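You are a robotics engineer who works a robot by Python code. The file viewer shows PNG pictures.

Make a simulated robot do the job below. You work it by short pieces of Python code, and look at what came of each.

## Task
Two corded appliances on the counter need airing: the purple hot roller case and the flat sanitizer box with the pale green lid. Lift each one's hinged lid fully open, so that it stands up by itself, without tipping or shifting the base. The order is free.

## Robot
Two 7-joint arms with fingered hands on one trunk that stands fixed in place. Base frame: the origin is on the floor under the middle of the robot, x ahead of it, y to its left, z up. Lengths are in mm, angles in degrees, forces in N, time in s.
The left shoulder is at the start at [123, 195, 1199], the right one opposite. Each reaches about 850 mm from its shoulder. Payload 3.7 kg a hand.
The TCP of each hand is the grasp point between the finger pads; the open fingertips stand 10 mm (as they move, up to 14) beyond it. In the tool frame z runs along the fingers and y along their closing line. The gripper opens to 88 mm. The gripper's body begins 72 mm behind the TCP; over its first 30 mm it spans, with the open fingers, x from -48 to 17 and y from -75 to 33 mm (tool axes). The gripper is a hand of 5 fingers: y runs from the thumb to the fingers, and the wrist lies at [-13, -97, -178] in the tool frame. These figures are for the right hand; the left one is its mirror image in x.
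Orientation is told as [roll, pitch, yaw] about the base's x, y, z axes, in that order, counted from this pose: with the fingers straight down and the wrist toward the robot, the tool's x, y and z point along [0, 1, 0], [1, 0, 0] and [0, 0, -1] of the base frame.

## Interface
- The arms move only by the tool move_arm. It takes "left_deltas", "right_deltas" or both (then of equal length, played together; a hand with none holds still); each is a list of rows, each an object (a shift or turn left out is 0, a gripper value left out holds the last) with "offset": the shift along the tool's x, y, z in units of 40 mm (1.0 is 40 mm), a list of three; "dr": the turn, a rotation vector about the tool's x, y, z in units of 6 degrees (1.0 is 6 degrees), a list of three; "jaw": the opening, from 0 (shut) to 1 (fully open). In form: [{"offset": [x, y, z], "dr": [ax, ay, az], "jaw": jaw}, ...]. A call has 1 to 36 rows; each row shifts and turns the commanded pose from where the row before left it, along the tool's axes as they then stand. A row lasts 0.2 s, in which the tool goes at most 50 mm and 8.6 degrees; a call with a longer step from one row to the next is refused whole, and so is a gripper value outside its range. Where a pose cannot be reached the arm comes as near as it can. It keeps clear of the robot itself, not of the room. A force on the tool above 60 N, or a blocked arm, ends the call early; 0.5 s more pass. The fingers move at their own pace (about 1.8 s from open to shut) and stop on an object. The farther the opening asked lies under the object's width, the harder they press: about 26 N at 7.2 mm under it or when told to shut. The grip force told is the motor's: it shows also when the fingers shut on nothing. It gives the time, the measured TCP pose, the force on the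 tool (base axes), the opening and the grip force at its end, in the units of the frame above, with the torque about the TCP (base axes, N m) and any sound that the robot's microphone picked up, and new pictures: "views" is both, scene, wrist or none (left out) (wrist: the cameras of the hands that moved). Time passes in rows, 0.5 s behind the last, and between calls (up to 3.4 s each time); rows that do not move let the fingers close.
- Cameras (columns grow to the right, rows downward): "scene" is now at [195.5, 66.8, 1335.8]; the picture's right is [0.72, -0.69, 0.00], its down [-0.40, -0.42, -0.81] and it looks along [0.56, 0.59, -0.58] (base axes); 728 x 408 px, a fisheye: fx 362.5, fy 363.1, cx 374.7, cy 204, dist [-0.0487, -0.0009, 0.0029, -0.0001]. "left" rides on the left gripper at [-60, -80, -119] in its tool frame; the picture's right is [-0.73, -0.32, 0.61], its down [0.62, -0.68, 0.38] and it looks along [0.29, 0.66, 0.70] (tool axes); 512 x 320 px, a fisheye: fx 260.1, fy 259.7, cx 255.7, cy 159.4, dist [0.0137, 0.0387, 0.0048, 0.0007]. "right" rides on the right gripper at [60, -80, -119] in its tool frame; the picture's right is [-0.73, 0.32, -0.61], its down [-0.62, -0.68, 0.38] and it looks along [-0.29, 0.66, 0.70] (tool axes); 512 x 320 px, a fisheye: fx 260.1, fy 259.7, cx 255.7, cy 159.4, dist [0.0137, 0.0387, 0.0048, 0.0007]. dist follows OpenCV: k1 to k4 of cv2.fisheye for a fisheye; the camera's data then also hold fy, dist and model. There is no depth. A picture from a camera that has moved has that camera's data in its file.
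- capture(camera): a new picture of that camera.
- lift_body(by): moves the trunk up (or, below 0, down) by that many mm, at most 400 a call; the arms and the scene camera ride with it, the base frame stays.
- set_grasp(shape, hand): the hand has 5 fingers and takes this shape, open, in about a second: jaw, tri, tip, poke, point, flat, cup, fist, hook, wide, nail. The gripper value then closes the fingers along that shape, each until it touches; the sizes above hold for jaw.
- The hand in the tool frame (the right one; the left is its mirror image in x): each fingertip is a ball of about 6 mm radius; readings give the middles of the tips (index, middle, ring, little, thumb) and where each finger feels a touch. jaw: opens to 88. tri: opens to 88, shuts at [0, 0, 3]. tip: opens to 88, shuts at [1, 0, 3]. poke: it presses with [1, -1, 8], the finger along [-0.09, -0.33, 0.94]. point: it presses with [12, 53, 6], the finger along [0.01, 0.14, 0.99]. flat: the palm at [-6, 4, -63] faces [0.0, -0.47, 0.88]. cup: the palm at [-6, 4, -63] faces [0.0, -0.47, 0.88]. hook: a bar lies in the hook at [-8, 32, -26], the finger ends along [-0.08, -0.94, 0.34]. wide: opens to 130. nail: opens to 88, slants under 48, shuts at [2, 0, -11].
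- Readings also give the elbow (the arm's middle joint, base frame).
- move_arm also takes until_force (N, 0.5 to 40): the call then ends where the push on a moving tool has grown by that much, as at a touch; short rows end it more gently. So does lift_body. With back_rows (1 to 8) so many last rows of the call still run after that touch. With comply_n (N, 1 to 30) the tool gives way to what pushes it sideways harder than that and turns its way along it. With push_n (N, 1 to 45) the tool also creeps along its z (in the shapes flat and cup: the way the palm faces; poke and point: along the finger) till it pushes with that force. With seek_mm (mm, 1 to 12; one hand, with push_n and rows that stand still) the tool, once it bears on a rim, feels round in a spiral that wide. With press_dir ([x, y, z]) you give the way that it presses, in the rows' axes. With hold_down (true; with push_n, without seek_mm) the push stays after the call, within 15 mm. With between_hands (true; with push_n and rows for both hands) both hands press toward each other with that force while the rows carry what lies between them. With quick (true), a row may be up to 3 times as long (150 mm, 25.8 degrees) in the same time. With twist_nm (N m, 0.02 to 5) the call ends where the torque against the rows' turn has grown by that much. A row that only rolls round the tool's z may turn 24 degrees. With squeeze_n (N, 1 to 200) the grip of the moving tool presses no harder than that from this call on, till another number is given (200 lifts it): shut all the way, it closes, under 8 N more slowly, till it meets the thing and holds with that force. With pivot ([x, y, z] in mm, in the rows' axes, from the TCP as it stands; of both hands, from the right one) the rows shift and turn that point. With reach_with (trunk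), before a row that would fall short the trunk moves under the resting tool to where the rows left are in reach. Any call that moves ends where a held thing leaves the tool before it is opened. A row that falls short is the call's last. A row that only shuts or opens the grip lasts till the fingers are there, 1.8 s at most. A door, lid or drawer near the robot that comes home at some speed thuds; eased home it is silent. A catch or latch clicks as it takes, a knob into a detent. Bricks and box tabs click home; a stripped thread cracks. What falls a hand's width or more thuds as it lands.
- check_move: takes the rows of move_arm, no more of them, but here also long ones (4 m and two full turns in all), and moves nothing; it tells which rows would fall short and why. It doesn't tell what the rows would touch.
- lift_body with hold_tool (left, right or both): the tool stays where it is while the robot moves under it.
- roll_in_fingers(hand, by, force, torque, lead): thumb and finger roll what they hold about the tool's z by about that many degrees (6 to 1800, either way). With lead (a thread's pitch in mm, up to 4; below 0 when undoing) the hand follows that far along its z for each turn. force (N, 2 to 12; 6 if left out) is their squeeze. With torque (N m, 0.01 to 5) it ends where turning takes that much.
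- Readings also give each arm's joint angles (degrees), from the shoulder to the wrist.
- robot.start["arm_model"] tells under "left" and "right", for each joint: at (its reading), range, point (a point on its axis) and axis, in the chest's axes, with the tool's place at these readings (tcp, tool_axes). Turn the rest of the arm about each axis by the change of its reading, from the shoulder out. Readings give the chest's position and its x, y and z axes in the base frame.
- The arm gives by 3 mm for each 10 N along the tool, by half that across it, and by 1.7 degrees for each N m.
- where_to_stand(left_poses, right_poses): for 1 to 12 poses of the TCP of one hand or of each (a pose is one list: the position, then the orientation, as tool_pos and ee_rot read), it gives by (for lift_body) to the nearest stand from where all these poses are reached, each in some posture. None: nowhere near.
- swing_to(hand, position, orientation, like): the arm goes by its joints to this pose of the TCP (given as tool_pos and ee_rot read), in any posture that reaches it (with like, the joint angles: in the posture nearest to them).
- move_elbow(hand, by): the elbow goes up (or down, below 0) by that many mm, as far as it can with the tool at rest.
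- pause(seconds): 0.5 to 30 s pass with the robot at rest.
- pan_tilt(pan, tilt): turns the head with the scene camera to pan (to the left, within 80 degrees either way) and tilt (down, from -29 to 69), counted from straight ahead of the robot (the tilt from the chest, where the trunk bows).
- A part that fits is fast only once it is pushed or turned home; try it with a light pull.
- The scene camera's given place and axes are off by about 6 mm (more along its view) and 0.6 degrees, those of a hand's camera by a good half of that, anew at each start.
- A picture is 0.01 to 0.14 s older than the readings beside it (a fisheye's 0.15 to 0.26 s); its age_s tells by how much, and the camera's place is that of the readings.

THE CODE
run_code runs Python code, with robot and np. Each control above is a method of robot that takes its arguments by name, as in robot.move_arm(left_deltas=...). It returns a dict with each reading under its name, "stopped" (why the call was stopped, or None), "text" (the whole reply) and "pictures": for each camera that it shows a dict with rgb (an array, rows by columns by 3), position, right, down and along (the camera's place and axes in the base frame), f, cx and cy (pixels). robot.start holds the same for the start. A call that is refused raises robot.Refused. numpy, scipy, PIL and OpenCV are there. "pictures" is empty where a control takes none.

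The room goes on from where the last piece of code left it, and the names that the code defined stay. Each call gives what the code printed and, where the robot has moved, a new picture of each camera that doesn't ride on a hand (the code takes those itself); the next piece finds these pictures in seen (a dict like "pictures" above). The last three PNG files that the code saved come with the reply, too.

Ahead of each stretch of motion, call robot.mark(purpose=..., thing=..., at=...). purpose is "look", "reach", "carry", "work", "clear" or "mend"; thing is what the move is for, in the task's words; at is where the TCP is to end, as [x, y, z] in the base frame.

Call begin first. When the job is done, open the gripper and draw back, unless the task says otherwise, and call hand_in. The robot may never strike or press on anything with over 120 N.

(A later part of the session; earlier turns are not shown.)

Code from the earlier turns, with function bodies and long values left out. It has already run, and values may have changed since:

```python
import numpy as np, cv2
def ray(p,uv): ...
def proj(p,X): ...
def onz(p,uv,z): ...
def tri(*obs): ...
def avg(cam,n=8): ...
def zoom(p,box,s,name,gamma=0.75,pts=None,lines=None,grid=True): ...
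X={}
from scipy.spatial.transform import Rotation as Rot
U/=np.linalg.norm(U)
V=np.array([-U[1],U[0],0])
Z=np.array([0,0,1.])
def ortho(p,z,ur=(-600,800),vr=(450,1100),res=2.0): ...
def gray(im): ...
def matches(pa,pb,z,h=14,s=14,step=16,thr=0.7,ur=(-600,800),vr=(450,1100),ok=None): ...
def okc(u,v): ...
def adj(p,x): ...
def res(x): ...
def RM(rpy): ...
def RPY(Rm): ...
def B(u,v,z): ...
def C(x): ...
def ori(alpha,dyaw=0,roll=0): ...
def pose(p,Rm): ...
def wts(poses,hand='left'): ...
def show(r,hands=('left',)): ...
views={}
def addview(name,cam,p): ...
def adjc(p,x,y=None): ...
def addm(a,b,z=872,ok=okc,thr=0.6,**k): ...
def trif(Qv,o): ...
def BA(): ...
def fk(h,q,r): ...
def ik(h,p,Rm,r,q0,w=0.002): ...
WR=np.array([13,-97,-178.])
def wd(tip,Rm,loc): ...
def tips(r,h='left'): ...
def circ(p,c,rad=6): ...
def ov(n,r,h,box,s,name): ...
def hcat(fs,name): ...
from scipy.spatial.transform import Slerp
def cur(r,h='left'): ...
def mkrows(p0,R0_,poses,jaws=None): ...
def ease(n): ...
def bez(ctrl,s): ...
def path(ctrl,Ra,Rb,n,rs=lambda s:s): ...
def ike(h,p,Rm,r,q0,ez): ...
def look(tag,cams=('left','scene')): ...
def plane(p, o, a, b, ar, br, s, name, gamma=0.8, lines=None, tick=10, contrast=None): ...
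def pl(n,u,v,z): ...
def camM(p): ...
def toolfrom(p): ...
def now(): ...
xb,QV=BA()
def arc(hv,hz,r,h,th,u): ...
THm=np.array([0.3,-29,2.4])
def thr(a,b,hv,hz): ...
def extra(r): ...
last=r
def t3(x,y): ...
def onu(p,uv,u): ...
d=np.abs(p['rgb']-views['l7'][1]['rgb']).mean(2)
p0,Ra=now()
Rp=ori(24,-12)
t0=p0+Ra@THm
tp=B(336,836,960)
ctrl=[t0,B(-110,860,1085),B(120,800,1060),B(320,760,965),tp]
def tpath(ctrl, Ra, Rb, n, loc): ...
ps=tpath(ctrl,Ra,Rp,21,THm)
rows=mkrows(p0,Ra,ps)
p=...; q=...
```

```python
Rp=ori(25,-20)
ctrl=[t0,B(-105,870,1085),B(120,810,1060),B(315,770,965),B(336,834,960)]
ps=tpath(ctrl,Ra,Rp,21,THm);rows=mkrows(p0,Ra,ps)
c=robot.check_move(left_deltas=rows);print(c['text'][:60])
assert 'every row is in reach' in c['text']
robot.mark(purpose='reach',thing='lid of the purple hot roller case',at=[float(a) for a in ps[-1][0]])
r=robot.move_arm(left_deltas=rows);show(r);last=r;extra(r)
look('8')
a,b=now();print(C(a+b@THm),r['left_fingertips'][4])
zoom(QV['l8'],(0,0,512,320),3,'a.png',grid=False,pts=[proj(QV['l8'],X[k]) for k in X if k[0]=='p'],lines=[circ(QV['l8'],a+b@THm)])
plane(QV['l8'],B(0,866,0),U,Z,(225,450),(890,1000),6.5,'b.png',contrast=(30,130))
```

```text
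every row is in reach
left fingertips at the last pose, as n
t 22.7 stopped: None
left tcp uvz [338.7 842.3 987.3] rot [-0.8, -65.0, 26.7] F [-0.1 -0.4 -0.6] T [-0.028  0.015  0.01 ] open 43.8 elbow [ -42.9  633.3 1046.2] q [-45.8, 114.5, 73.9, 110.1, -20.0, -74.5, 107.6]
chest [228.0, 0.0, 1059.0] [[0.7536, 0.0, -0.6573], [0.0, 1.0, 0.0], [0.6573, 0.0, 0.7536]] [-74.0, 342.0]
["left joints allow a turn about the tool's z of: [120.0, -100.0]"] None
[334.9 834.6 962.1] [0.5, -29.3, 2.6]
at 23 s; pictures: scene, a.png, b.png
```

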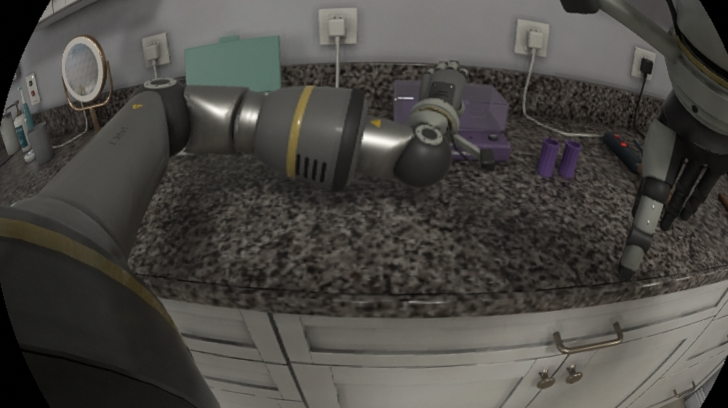

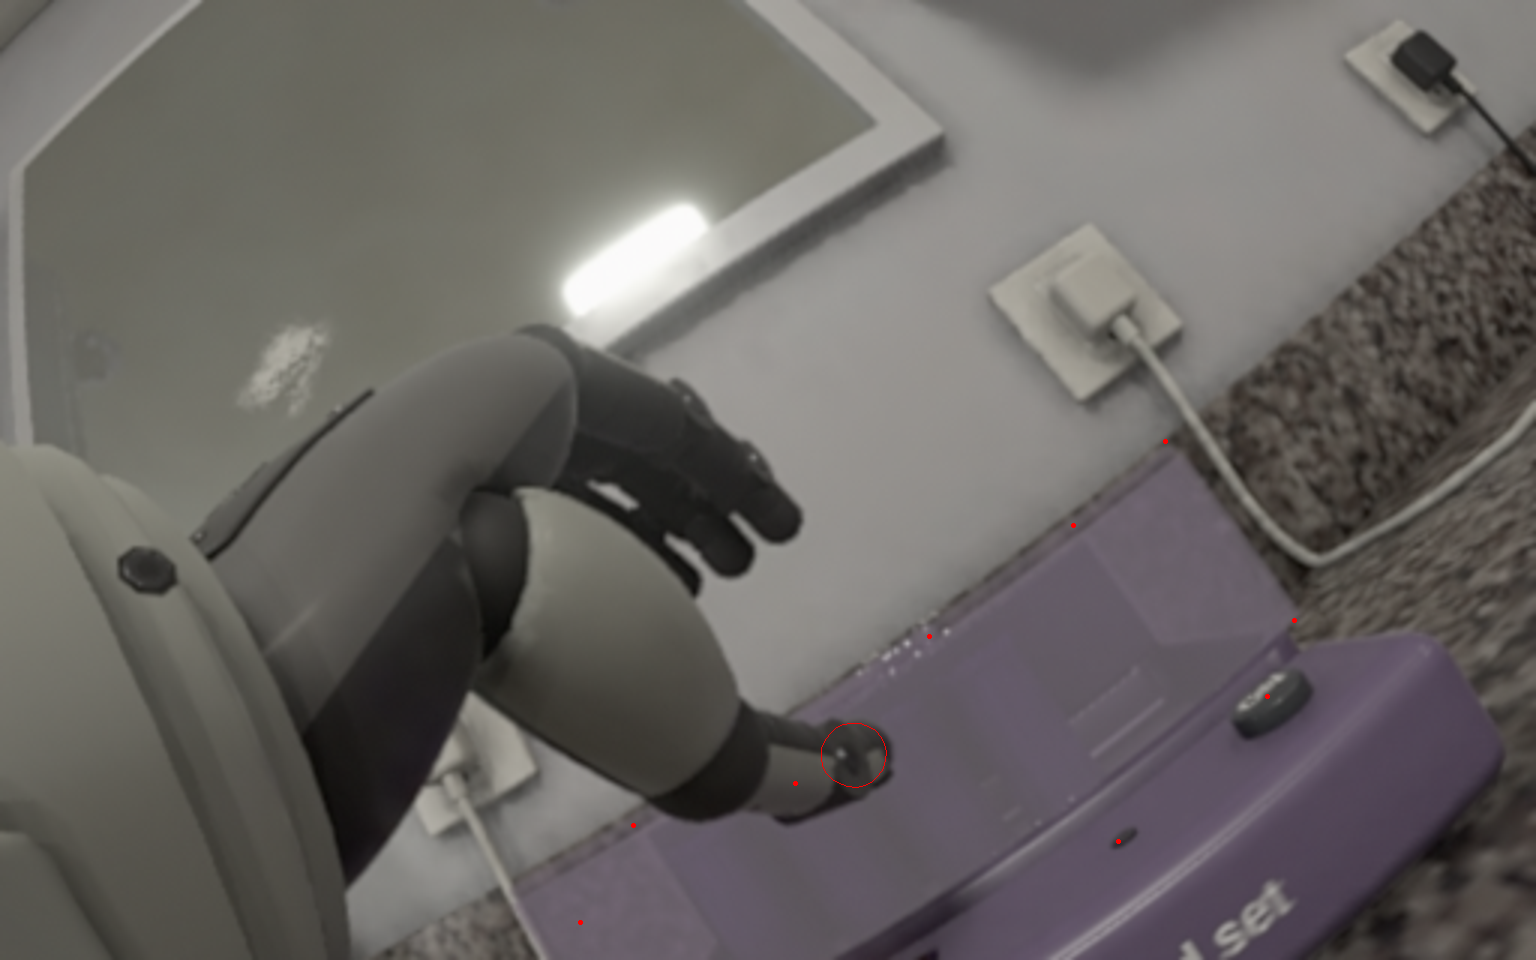

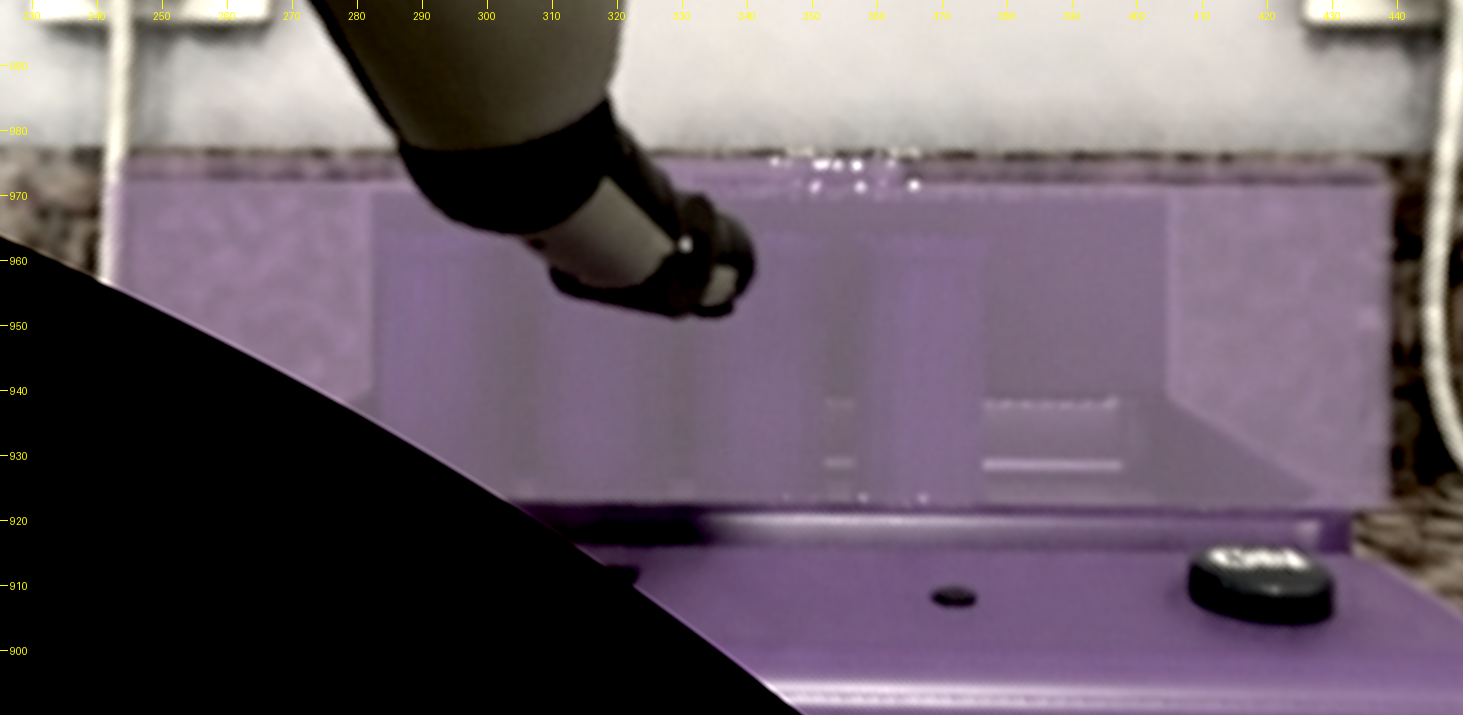

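```python
def zc(n,box,s,name,lo,hi):
    q=dict(QV[n]);q['rgb']=np.clip((q['rgb']-lo)*255/(hi-lo),0,255);zoom(q,box,s,name,gamma=.9)
zc('l2',(190,15,300,115),9,'a.png',25,110)
zc('l8',(300,135,450,290),7,'b.png',50,130)
zc('s2',(380,70,520,170),9,'c.png',35,100)
print(C(QV['l8']['position']))
```

```text
[345.3 688.  969.6]
at 23 s; pictures: a.png, b.png, c.png
```

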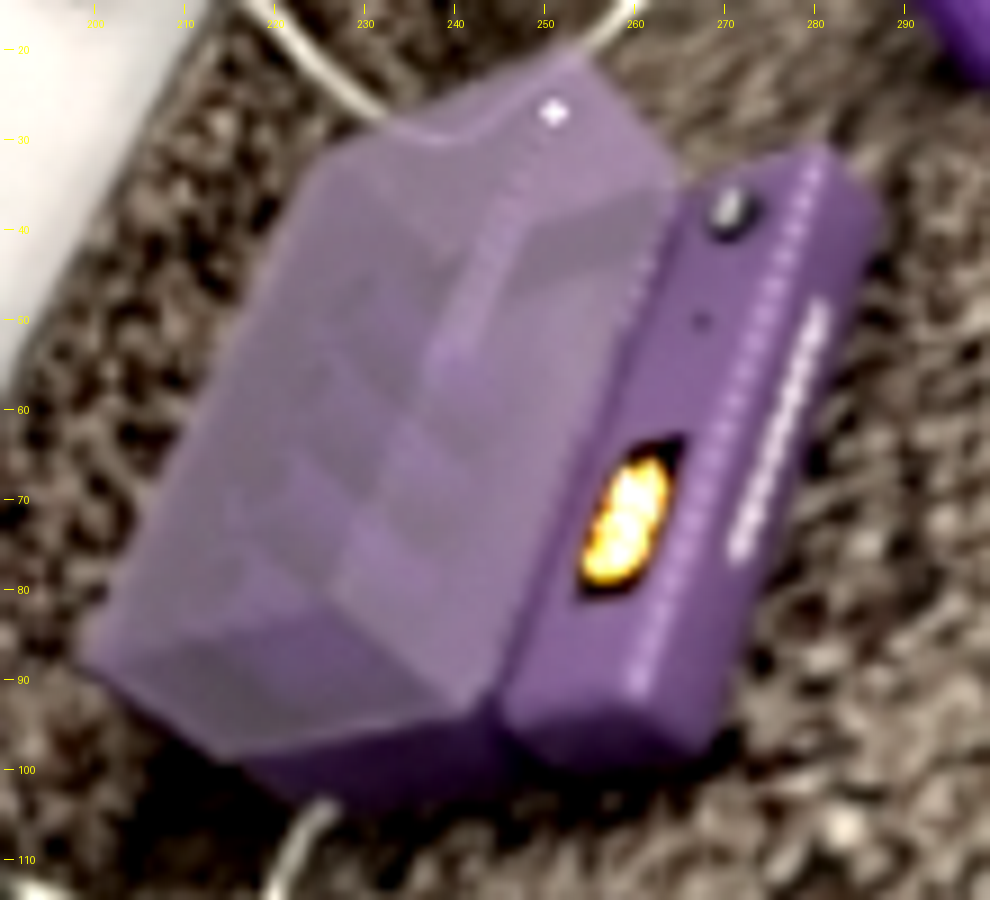

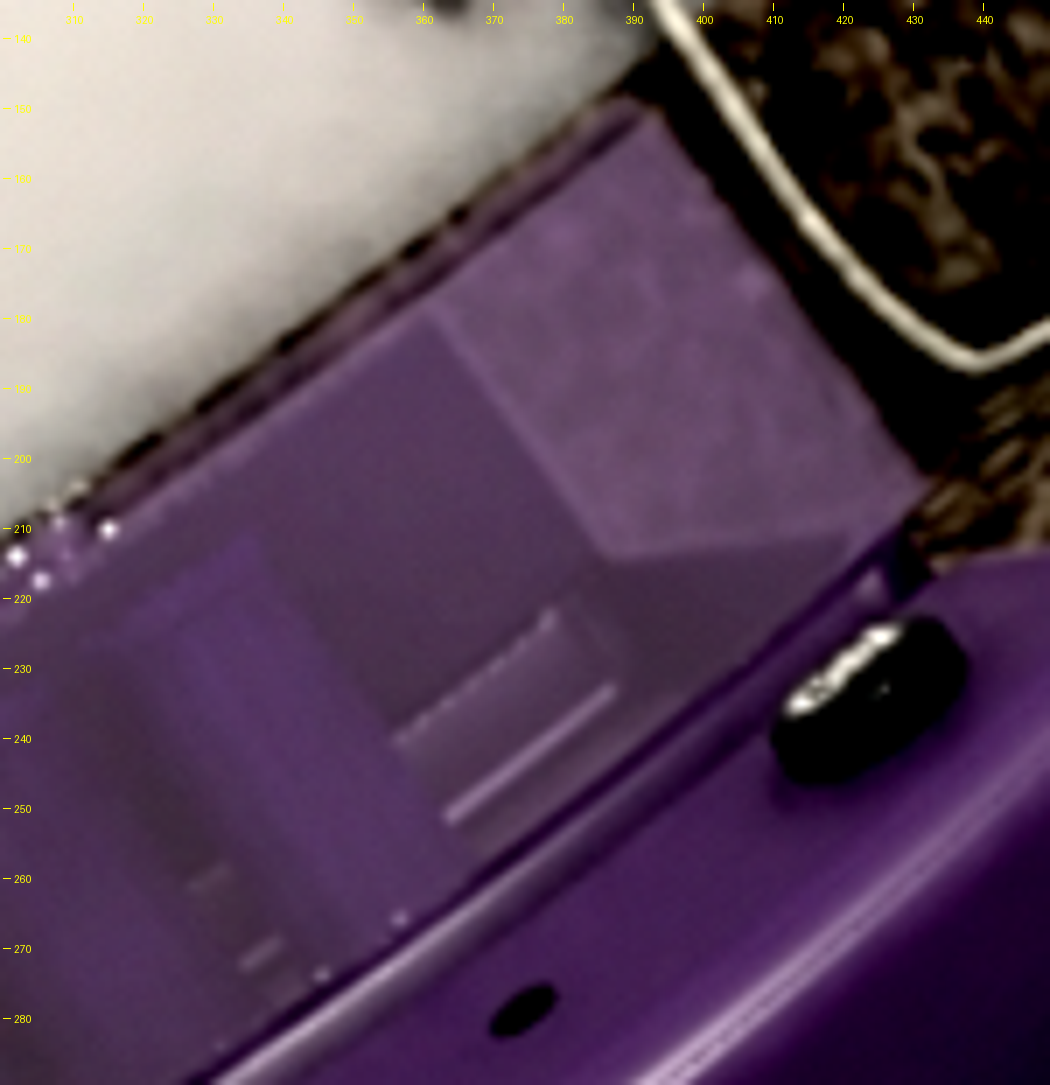

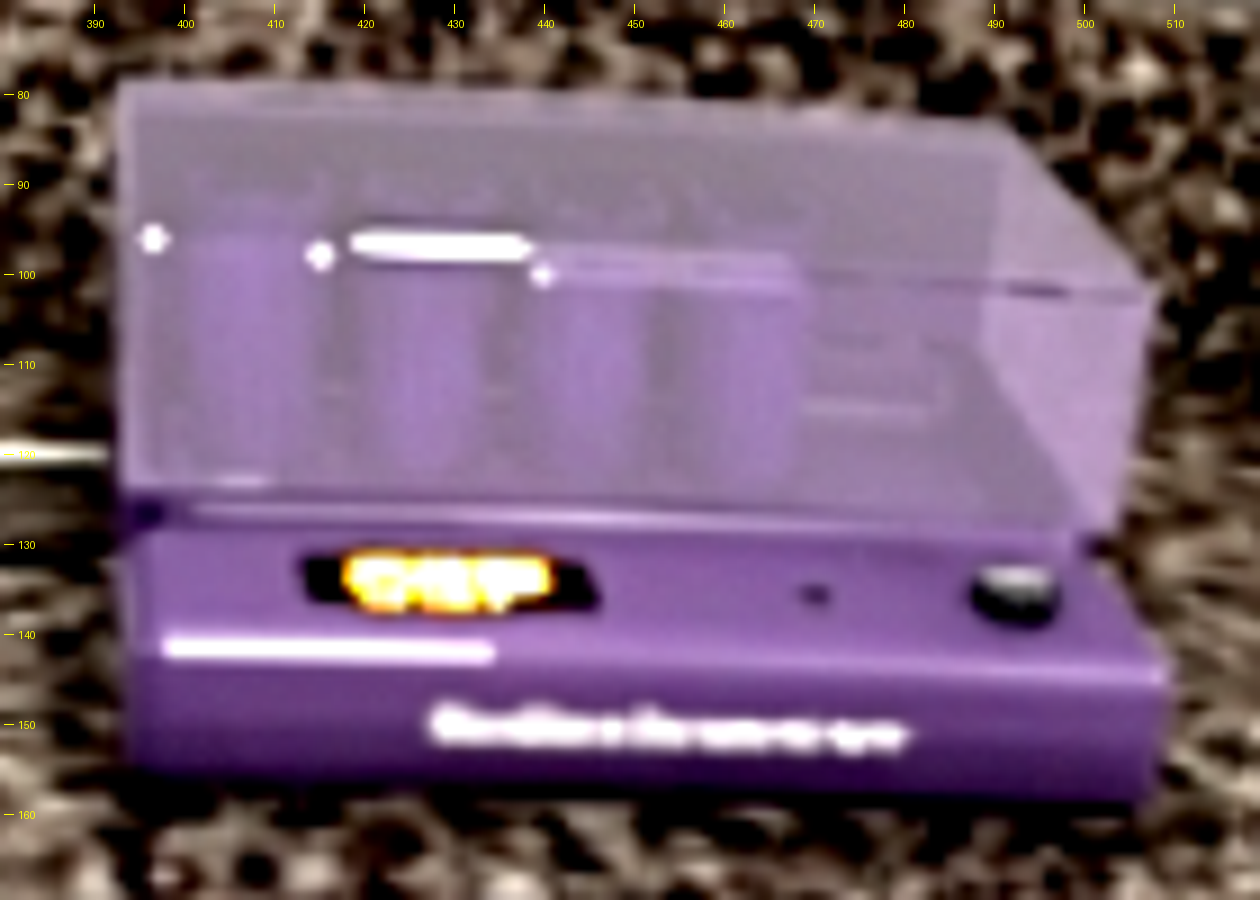

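```python
p0,Ra=now();print(C(p0+Ra@THm))
way=[B(335.5,837,961.7),B(336.5,841.5,961),B(337.5,846.3,960.5),B(338.3,851,960.3),B(339,854.8,960.4),B(339.3,857,961.3),B(339.3,857.6,963.5),B(339.3,857.7,967),B(339.3,858,971),B(339.3,858.3,974),B(339.3,858.5,975.5)]
ps=[(w-Ra@THm,Ra) for w in way]
robot.mark(purpose='work',thing='lid of the purple hot roller case',at=[float(a) for a in ps[-1][0]])
r=robot.move_arm(left_deltas=mkrows(p0,Ra,ps),until_force=4);show(r);last=r;extra(r)
look('9')
a,b=now();print(C(a+b@THm),r['left_fingertips'][4],C(QV['l9']['position']))
zoom(QV['l9'],(0,0,512,320),3,'a.png',grid=False)
plane(QV['l9'],B(0,866,0),U,Z,(225,450),(890,1000),6.5,'b.png',contrast=(30,130))
```

```text
[334.9 834.6 962.1]
t 25.2 stopped: None
left tcp uvz [ 344.4  867.4 1001.8] rot [-0.8, -65.0, 26.9] F [-0.1 -0.2 -0.4] T [-0.007 -0.007 -0.02 ] open 43.7 elbow [ -38.9  633.2 1050. ] q [-44.1, 115.6, 74.1, 104.8, -18.5, -70.0, 107.7]
chest [228.0, 0.0, 1058.9] [[0.7536, 0.0, -0.6574], [0.0, 1.0, 0.0], [0.6574, 0.0, 0.7536]] [-74.0, 342.0]
["left joints allow a turn about the tool's z of: [330.0, -120.0]"] [None, None, None, None, [-0.6, -22.7, -0.7]]
[341.2 858.1 974.5] [0.5, -29.3, 2.6] [351.7 711.5 982. ]
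at 25 s; pictures: scene, a.png, b.png
```

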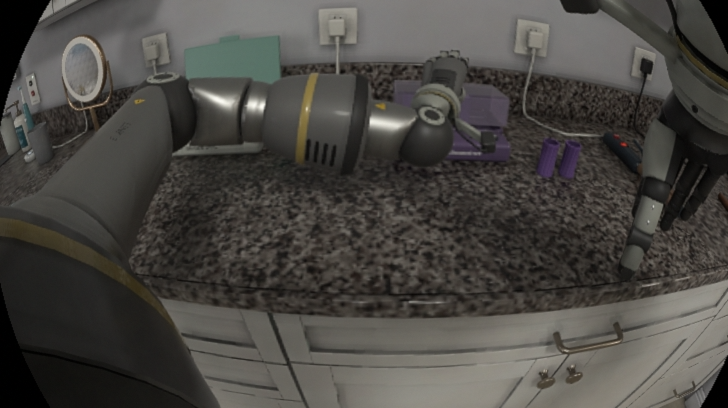

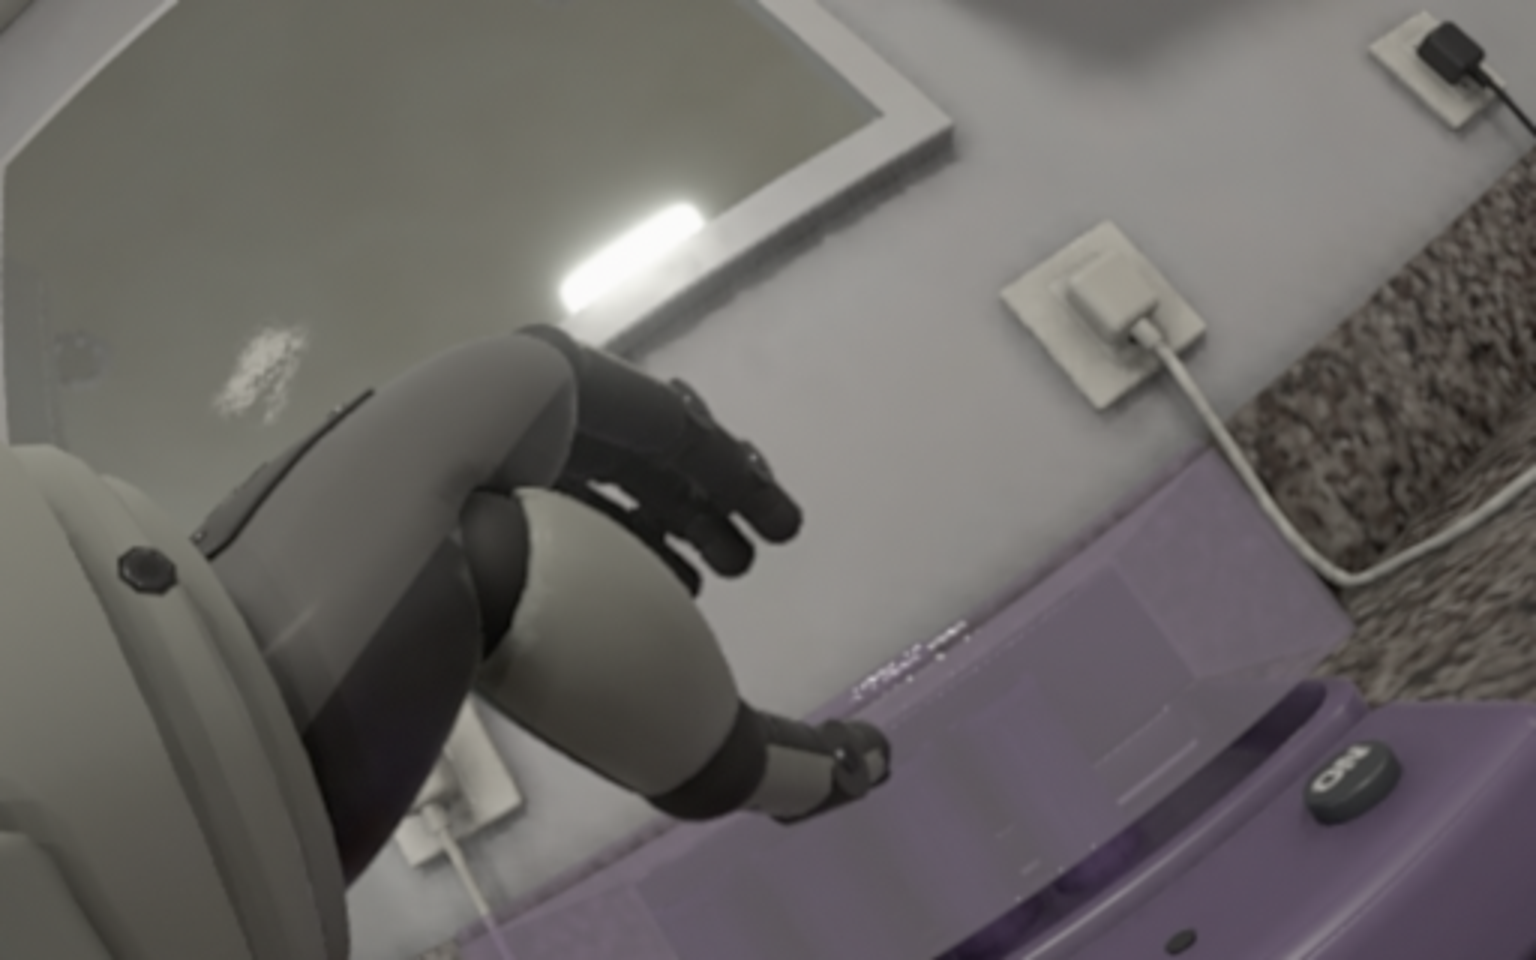

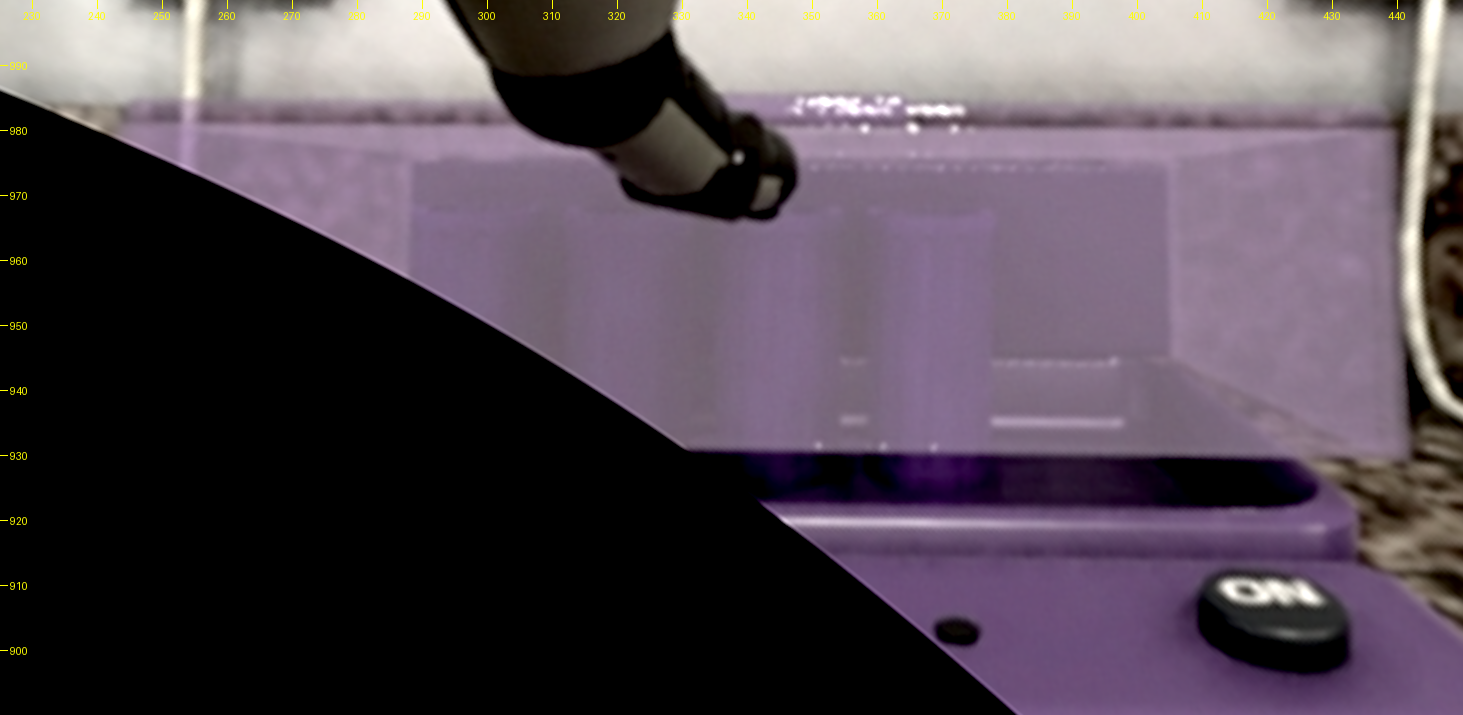

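```python
HV,HZ=968.5,971.5
p0,Ra=now();th0,r0=thr(p0,Ra,HV,HZ);print(th0,r0)
Rb=ori(37,-18);sl=Slerp([0,1],Rot.from_matrix([Ra,Rb]))
ps=[]
for s in ease(14):
    Rm=sl(s**1.5).as_matrix();ps.append((arc(HV,HZ,r0+(111.5-r0)*s,0,th0+(72-th0)*s,341)-Rm@THm,Rm))
rows=mkrows(p0,Ra,ps)
c=robot.check_move(left_deltas=rows);assert 'every row is in reach' in c['text'],c['text']
robot.mark(purpose='work',thing='lid of the purple hot roller case',at=[float(a) for a in ps[-1][0]])
r=robot.move_arm(left_deltas=rows);show(r);last=r;extra(r)
look('10')
a,b=now();print(C(a+b@THm),thr(a,b,HV,HZ),r['left_fingertips'][4],C(QV['l10']['position']))
zoom(QV['l10'],(0,0,512,320),3,'a.png',grid=False)
zoom(QV['s10'],(370,0,560,175),6,'b.png')
```

```text
1.5565674713398683 110.44075334766599
t 28.5 stopped: None
left tcp uvz [ 345.5  947.4 1102.3] rot [-0.4, -53.2, 28.4] F [-0.5 -0.6  0.4] T [-0.007  0.021  0.   ] open 42.8 elbow [ -10.5  634.2 1104.9] q [-29.5, 121.4, 76.5, 84.3, 12.5, -53.0, 85.2]
chest [227.8, -0.1, 1059.0] [[0.7538, 0.0001, -0.6571], [0.0, 1.0, 0.0001], [0.6571, -0.0001, 0.7538]] [-74.0, 342.0]
["left joints allow a turn about the tool's z of: [50.0, -90.0]"] [None, None, None, None, [-3.1, -30.8, 10.6]]
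[ 340.3  932.7 1079.3] (np.float64(71.62885491408184), np.float64(113.58908398257284)) [0.1, -28.2, 2.5] [ 357.5  790.7 1114.1]
at 28 s; pictures: scene, a.png, b.png
```

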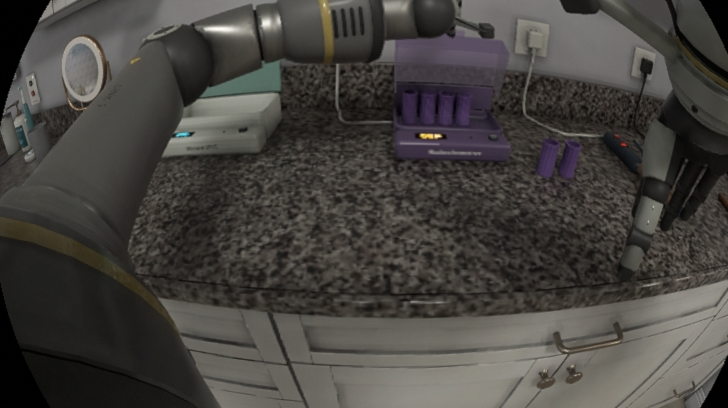

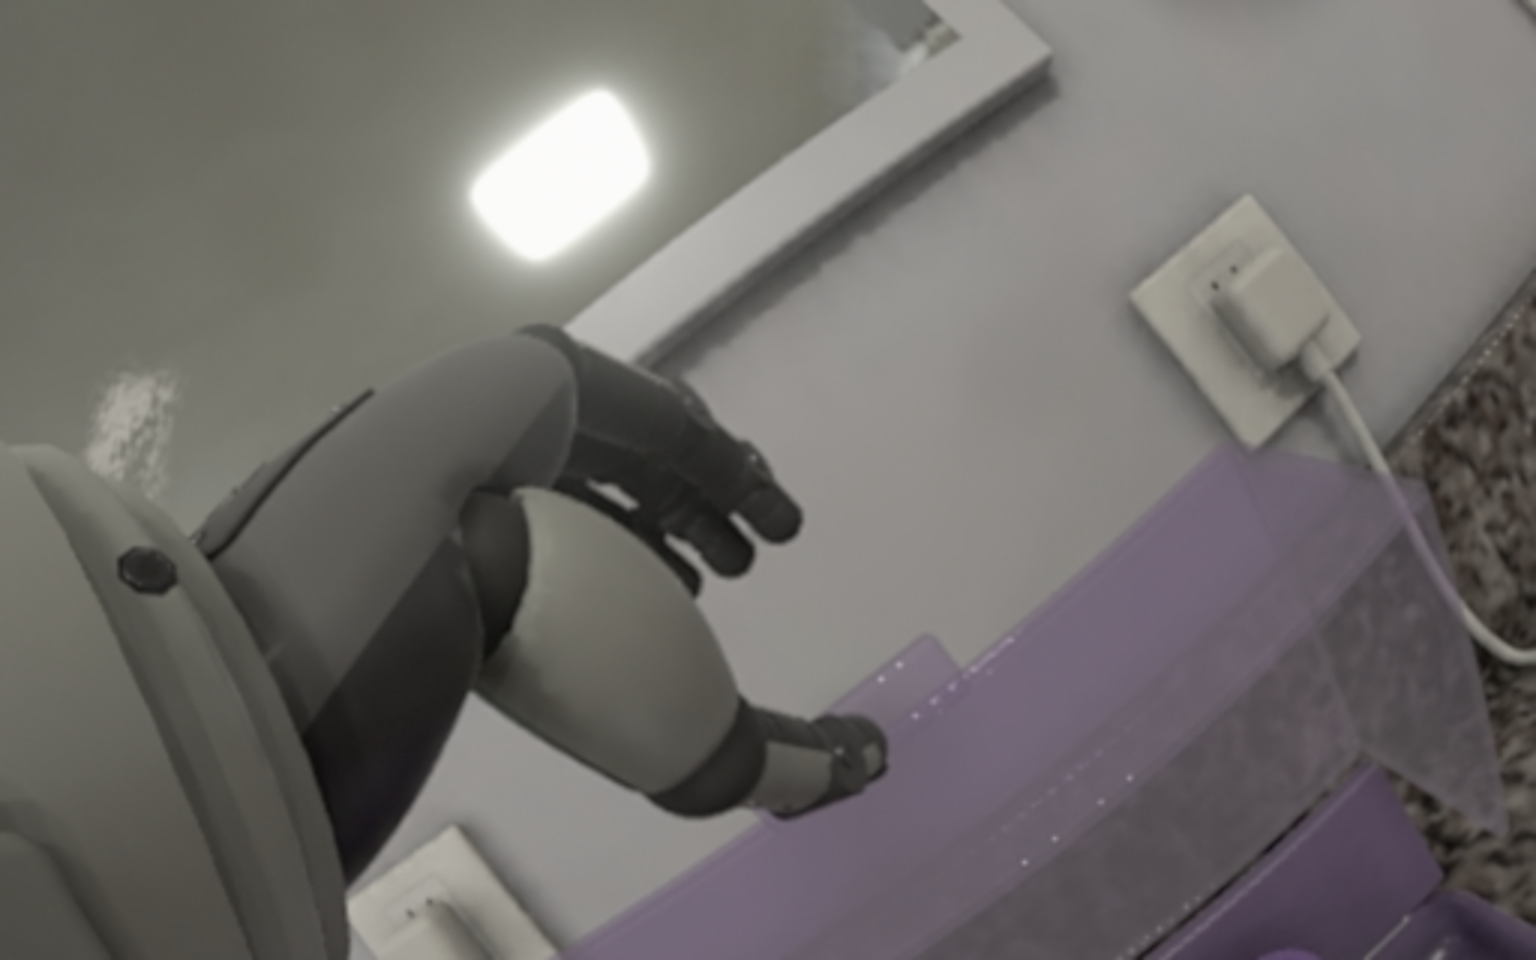

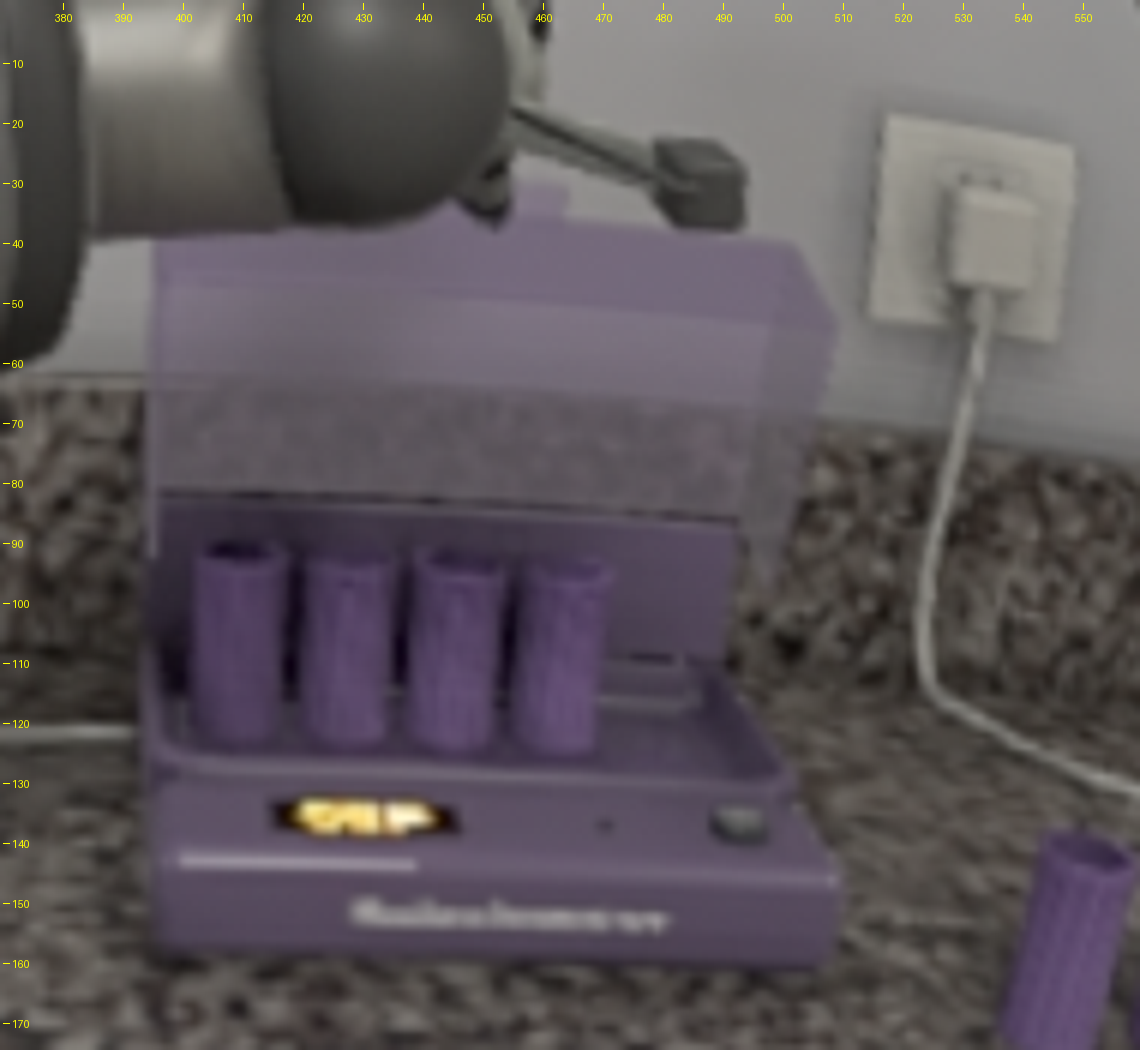

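```python
for nm,o in [('tab',{'l10':t3(928,632),'s10':(464.3,30.2)}),('top',{'l10':t3(1232,440),'s10':(502,40)}),('skirt',{'l10':t3(1428,485),'s10':(509,53.5)}),('rear skirt',{'l10':t3(1505,838),'s10':(498.5,97)}),('hinge',{'l10':t3(1368,757),'s10':(492.5,86)})]:
    x=trif(QV,o);c=C(x);print(nm,c,np.round([np.degrees(np.arctan2(c[2]-HZ,HV-c[1])),np.hypot(c[2]-HZ,HV-c[1])],1),[np.round(proj(QV[n],x)-uv,1) for n,uv in o.items()],'on u',C(onu(QV['l10'],o['l10'],364 if nm=='tab' else 437.5)))
th=np.radians(74.5);rr=-np.cos(th)*V+np.sin(th)*Z
plane(QV['l10'],B(0,HV,HZ),U,rr,(290,450),(70,135),9,'a.png',contrast=(40,160))
```

```text
tab [ 365.6  940.4 1087. ] [ 76.3 118.9] [array([0.7, 0.5]), array([-0.1, -0.3])] on u [ 364.   912.8 1092.4]
top [ 438.3  935.5 1076.2] [ 72.5 109.8] [array([0.1, 0.6]), array([ 0.1, -0.2])] on u [ 437.5  933.7 1077. ]
skirt [ 437.8  890.5 1059.7] [ 48.5 117.7] [array([-0. ,  1.2]), array([ 0.2, -0.2])] on u [ 437.5  889.6 1060.6]
rear skirt [438.  922.8 964.8] [-8.3 46.2] [array([ 1.1, -1.3]), array([-0.6,  0.1])] on u [437.5 924.  963.5]
hinge [440.7 971.2 972.1] [167.5   2.8] [array([ 0.3, -0.3]), array([-0.2,  0. ])] on u [437.5 965.  977. ]
at 28 s; pictures: a.png
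```

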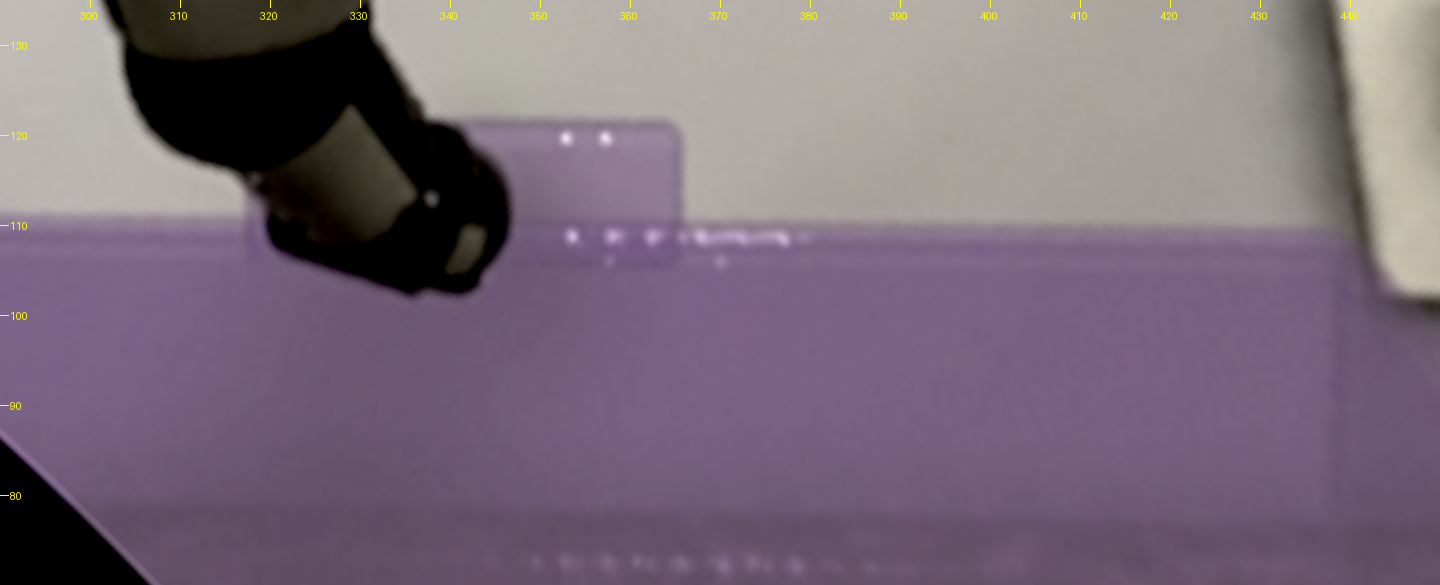

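```python
THm=np.array([0.2,-28.5,2.5])
p0,Ra=now();th0,r0=thr(p0,Ra,HV,HZ);print(th0,r0)
Rb=ori(48,-17);sl=Slerp([0,1],Rot.from_matrix([Ra,Rb]))
ths=[73.5,76,78.5,81,83.5,86,88.3,90.3,92,93.5,94.8,95.9,96.9,97.8]
ps=[]
for th in ths:
    s=(th-th0)/(ths[-1]-th0);Rm=sl(s).as_matrix();ps.append((arc(HV,HZ,r0+0.9*s,0,th,340.5)-Rm@THm,Rm))
rows=mkrows(p0,Ra,ps)
c=robot.check_move(left_deltas=rows);assert 'every row is in reach' in c['text'],c['text']
robot.mark(purpose='work',thing='lid of the purple hot roller case',at=[float(a) for a in ps[-1][0]])
r=robot.move_arm(left_deltas=rows,until_force=1.8);show(r);last=r;extra(r)
look('11')
a,b=now();print(C(a+b@THm),thr(a,b,HV,HZ),r['left_fingertips'][4],C(QV['l11']['position']))
zoom(QV['l11'],(0,0,512,320),3,'a.png',grid=False)
zoom(QV['s11'],(370,0,560,175),6,'b.png')
```

```text
71.83553743527392 113.87488748622327
t 29.4 stopped: stopped in row 2 (left hand): the force on the tool changed by as much as was asked; the commanded pose now lies on the row's line, as far along as the tool got
left tcp uvz [ 345.5  947.6 1102.8] rot [-0.5, -53.0, 28.5] F [-0.4  0.1  0.5] T [-0.056  0.03   0.03 ] open 43.7 elbow [  -7.5  633.3 1102.4] q [-30.2, 121.3, 77.9, 84.1, 13.0, -53.1, 84.1]
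chest [228.0, -0.2, 1058.7] [[0.7531, 0.0001, -0.6579], [0.0, 1.0, 0.0002], [0.6579, -0.0001, 0.7531]] [-75.0, 340.0]
["left joints allow a turn about the tool's z of: [40.0, -80.0]", "stopped in row 2 (left hand): the force on the tool changed by as much as was asked; the commanded pose now lies on the row's line, as far along as the tool got"] [None, None, None, None, [-3.0, -30.8, 8.9]]
[ 339.7  933.  1079.6] (np.float64(71.81983895625254), np.float64(113.7798751976815)) [0.0, -29.2, 1.6] [ 356.8  790.9 1114.8]
at 29 s; pictures: scene, a.png, b.png
```

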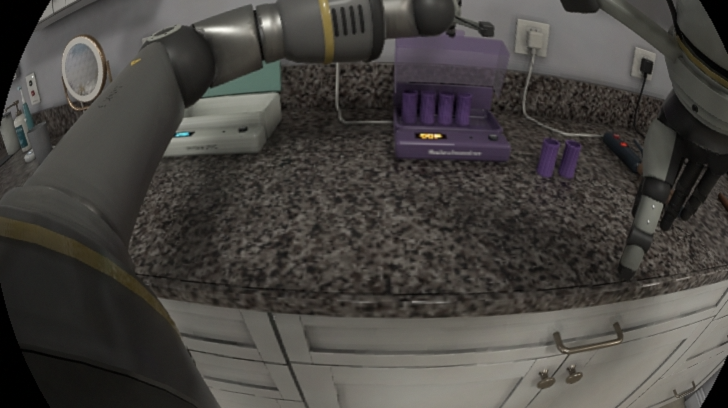

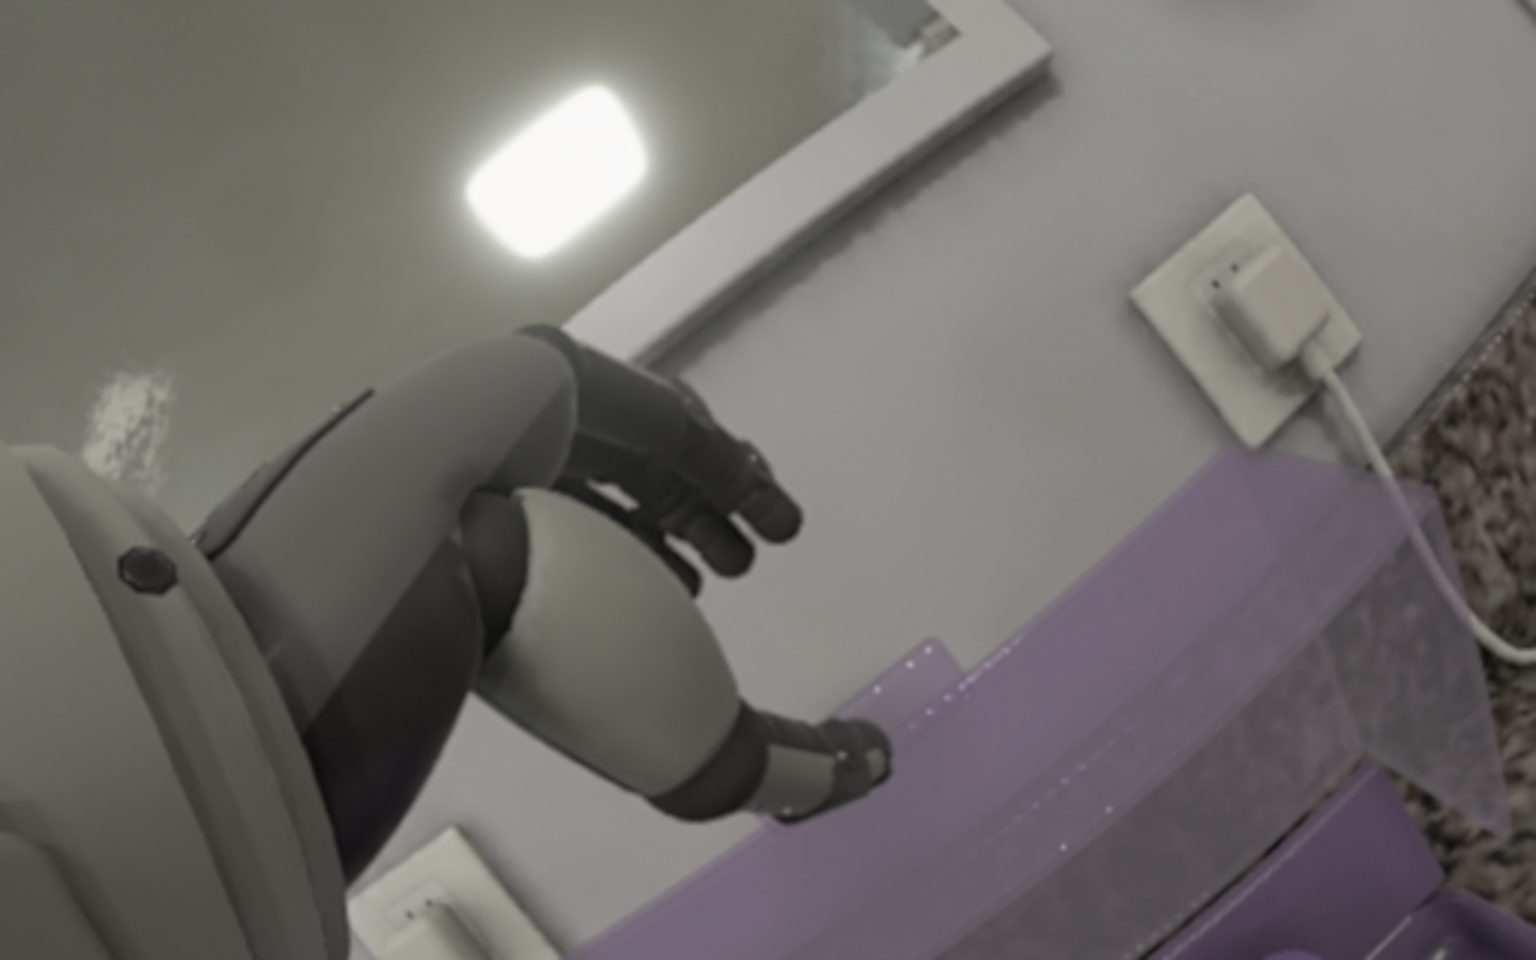

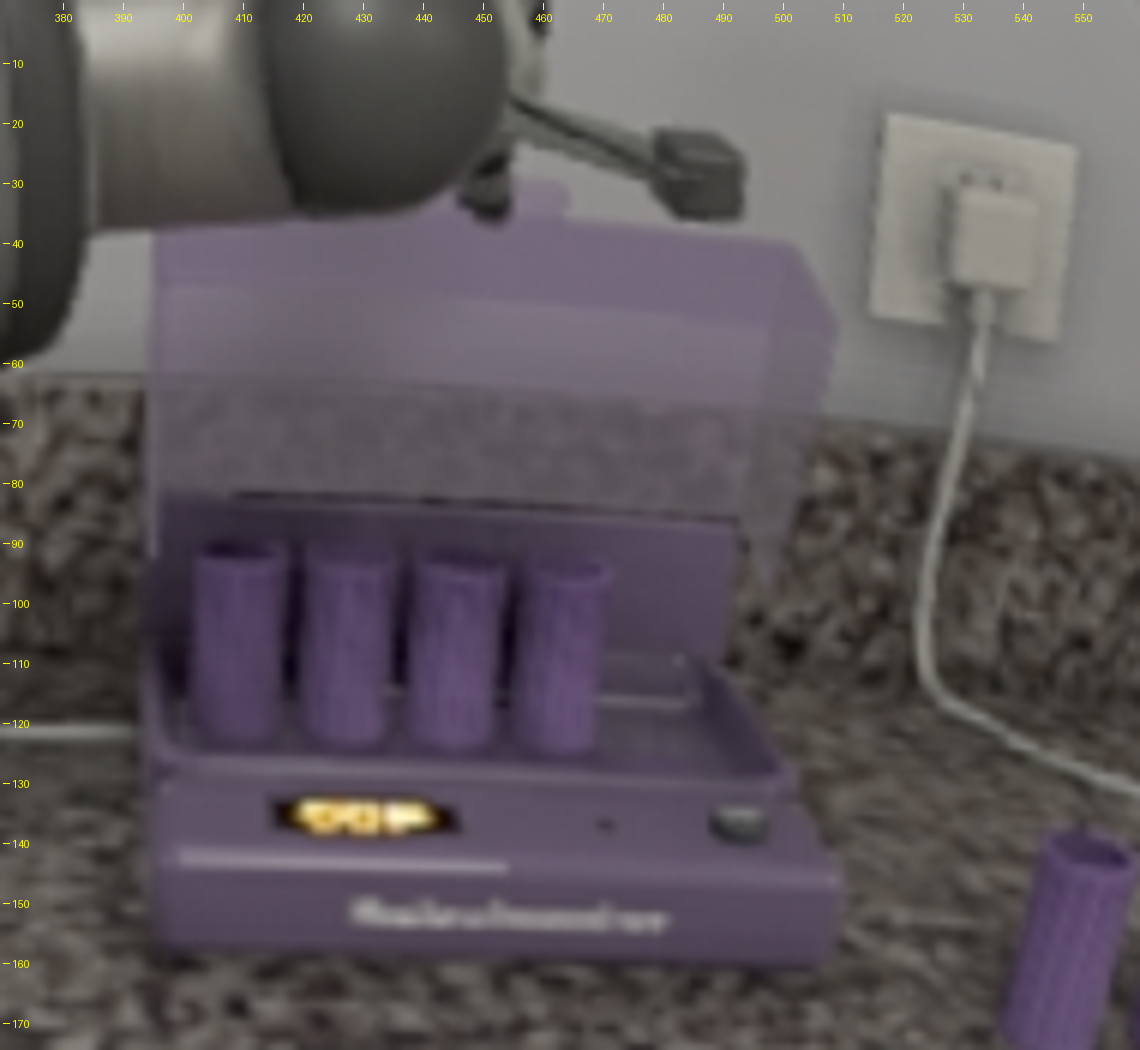

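```python
THm=np.array([0.2,-29,2.2])
p0,Ra=now();th0,r0=thr(p0,Ra,HV,HZ);print(th0,r0)
sl=Slerp([0,1],Rot.from_matrix([Ra,Rb]))
ths=[72.5,74,76.2,78.6,81,83.5,86,88.3,90.3,92,93.5,94.8,95.9,96.9,97.8]
ps=[]
for i,th in enumerate(ths):
    s=(th-th0)/(ths[-1]-th0);Rm=sl(s).as_matrix();ps.append((arc(HV,HZ,r0+min(2.0,1.0*(i+1)),0,th,340)-Rm@THm,Rm))
rows=mkrows(p0,Ra,ps)
robot.mark(purpose='work',thing='lid of the purple hot roller case',at=[float(a) for a in ps[-1][0]])
r=robot.move_arm(left_deltas=rows,until_force=2.5);show(r);last=r;extra(r)
look('12')
a,b=now();print(C(a+b@THm),thr(a,b,HV,HZ),r['left_fingertips'][4],C(QV['l12']['position']))
zoom(QV['l12'],(0,0,512,320),3,'a.png',grid=False)
zoom(QV['s12'],(370,0,560,175),6,'b.png')
```

```text
71.53316705153611 113.6522767039886
t 32.5 stopped: stopped in row 13 (left hand): the force on the tool changed by as much as was asked; the commanded pose now lies on the row's line, as far along as the tool got
left tcp uvz [ 346.9  994.6 1107.8] rot [-0.1, -43.1, 29.4] F [1.1 0.4 3.1] T [-0.043 -0.013 -0.05 ] open 42.7 elbow [  33.9  632.8 1126.2] q [-27.6, 129.1, 76.2, 64.5, 33.5, -45.7, 68.0]
chest [227.9, -0.3, 1058.8] [[0.7533, 0.0002, -0.6577], [0.0, 1.0, 0.0003], [0.6577, -0.0002, 0.7533]] [-75.0, 340.0]
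["left joints allow a turn about the tool's z of: [30.0, -50.0]", "stopped in row 13 (left hand): the force on the tool changed by as much as was asked; the commanded pose now lies on the row's line, as far along as the tool got"] [None, None, None, None, [-3.0, -29.9, 9.9]]
[ 339.3  977.  1088.6] (np.float64(94.151677786611), np.float64(117.40809171432767)) [-0.4, -27.1, 3.5] [ 361.8  843.3 1145.3]
at 33 s; pictures: scene, a.png, b.png
```

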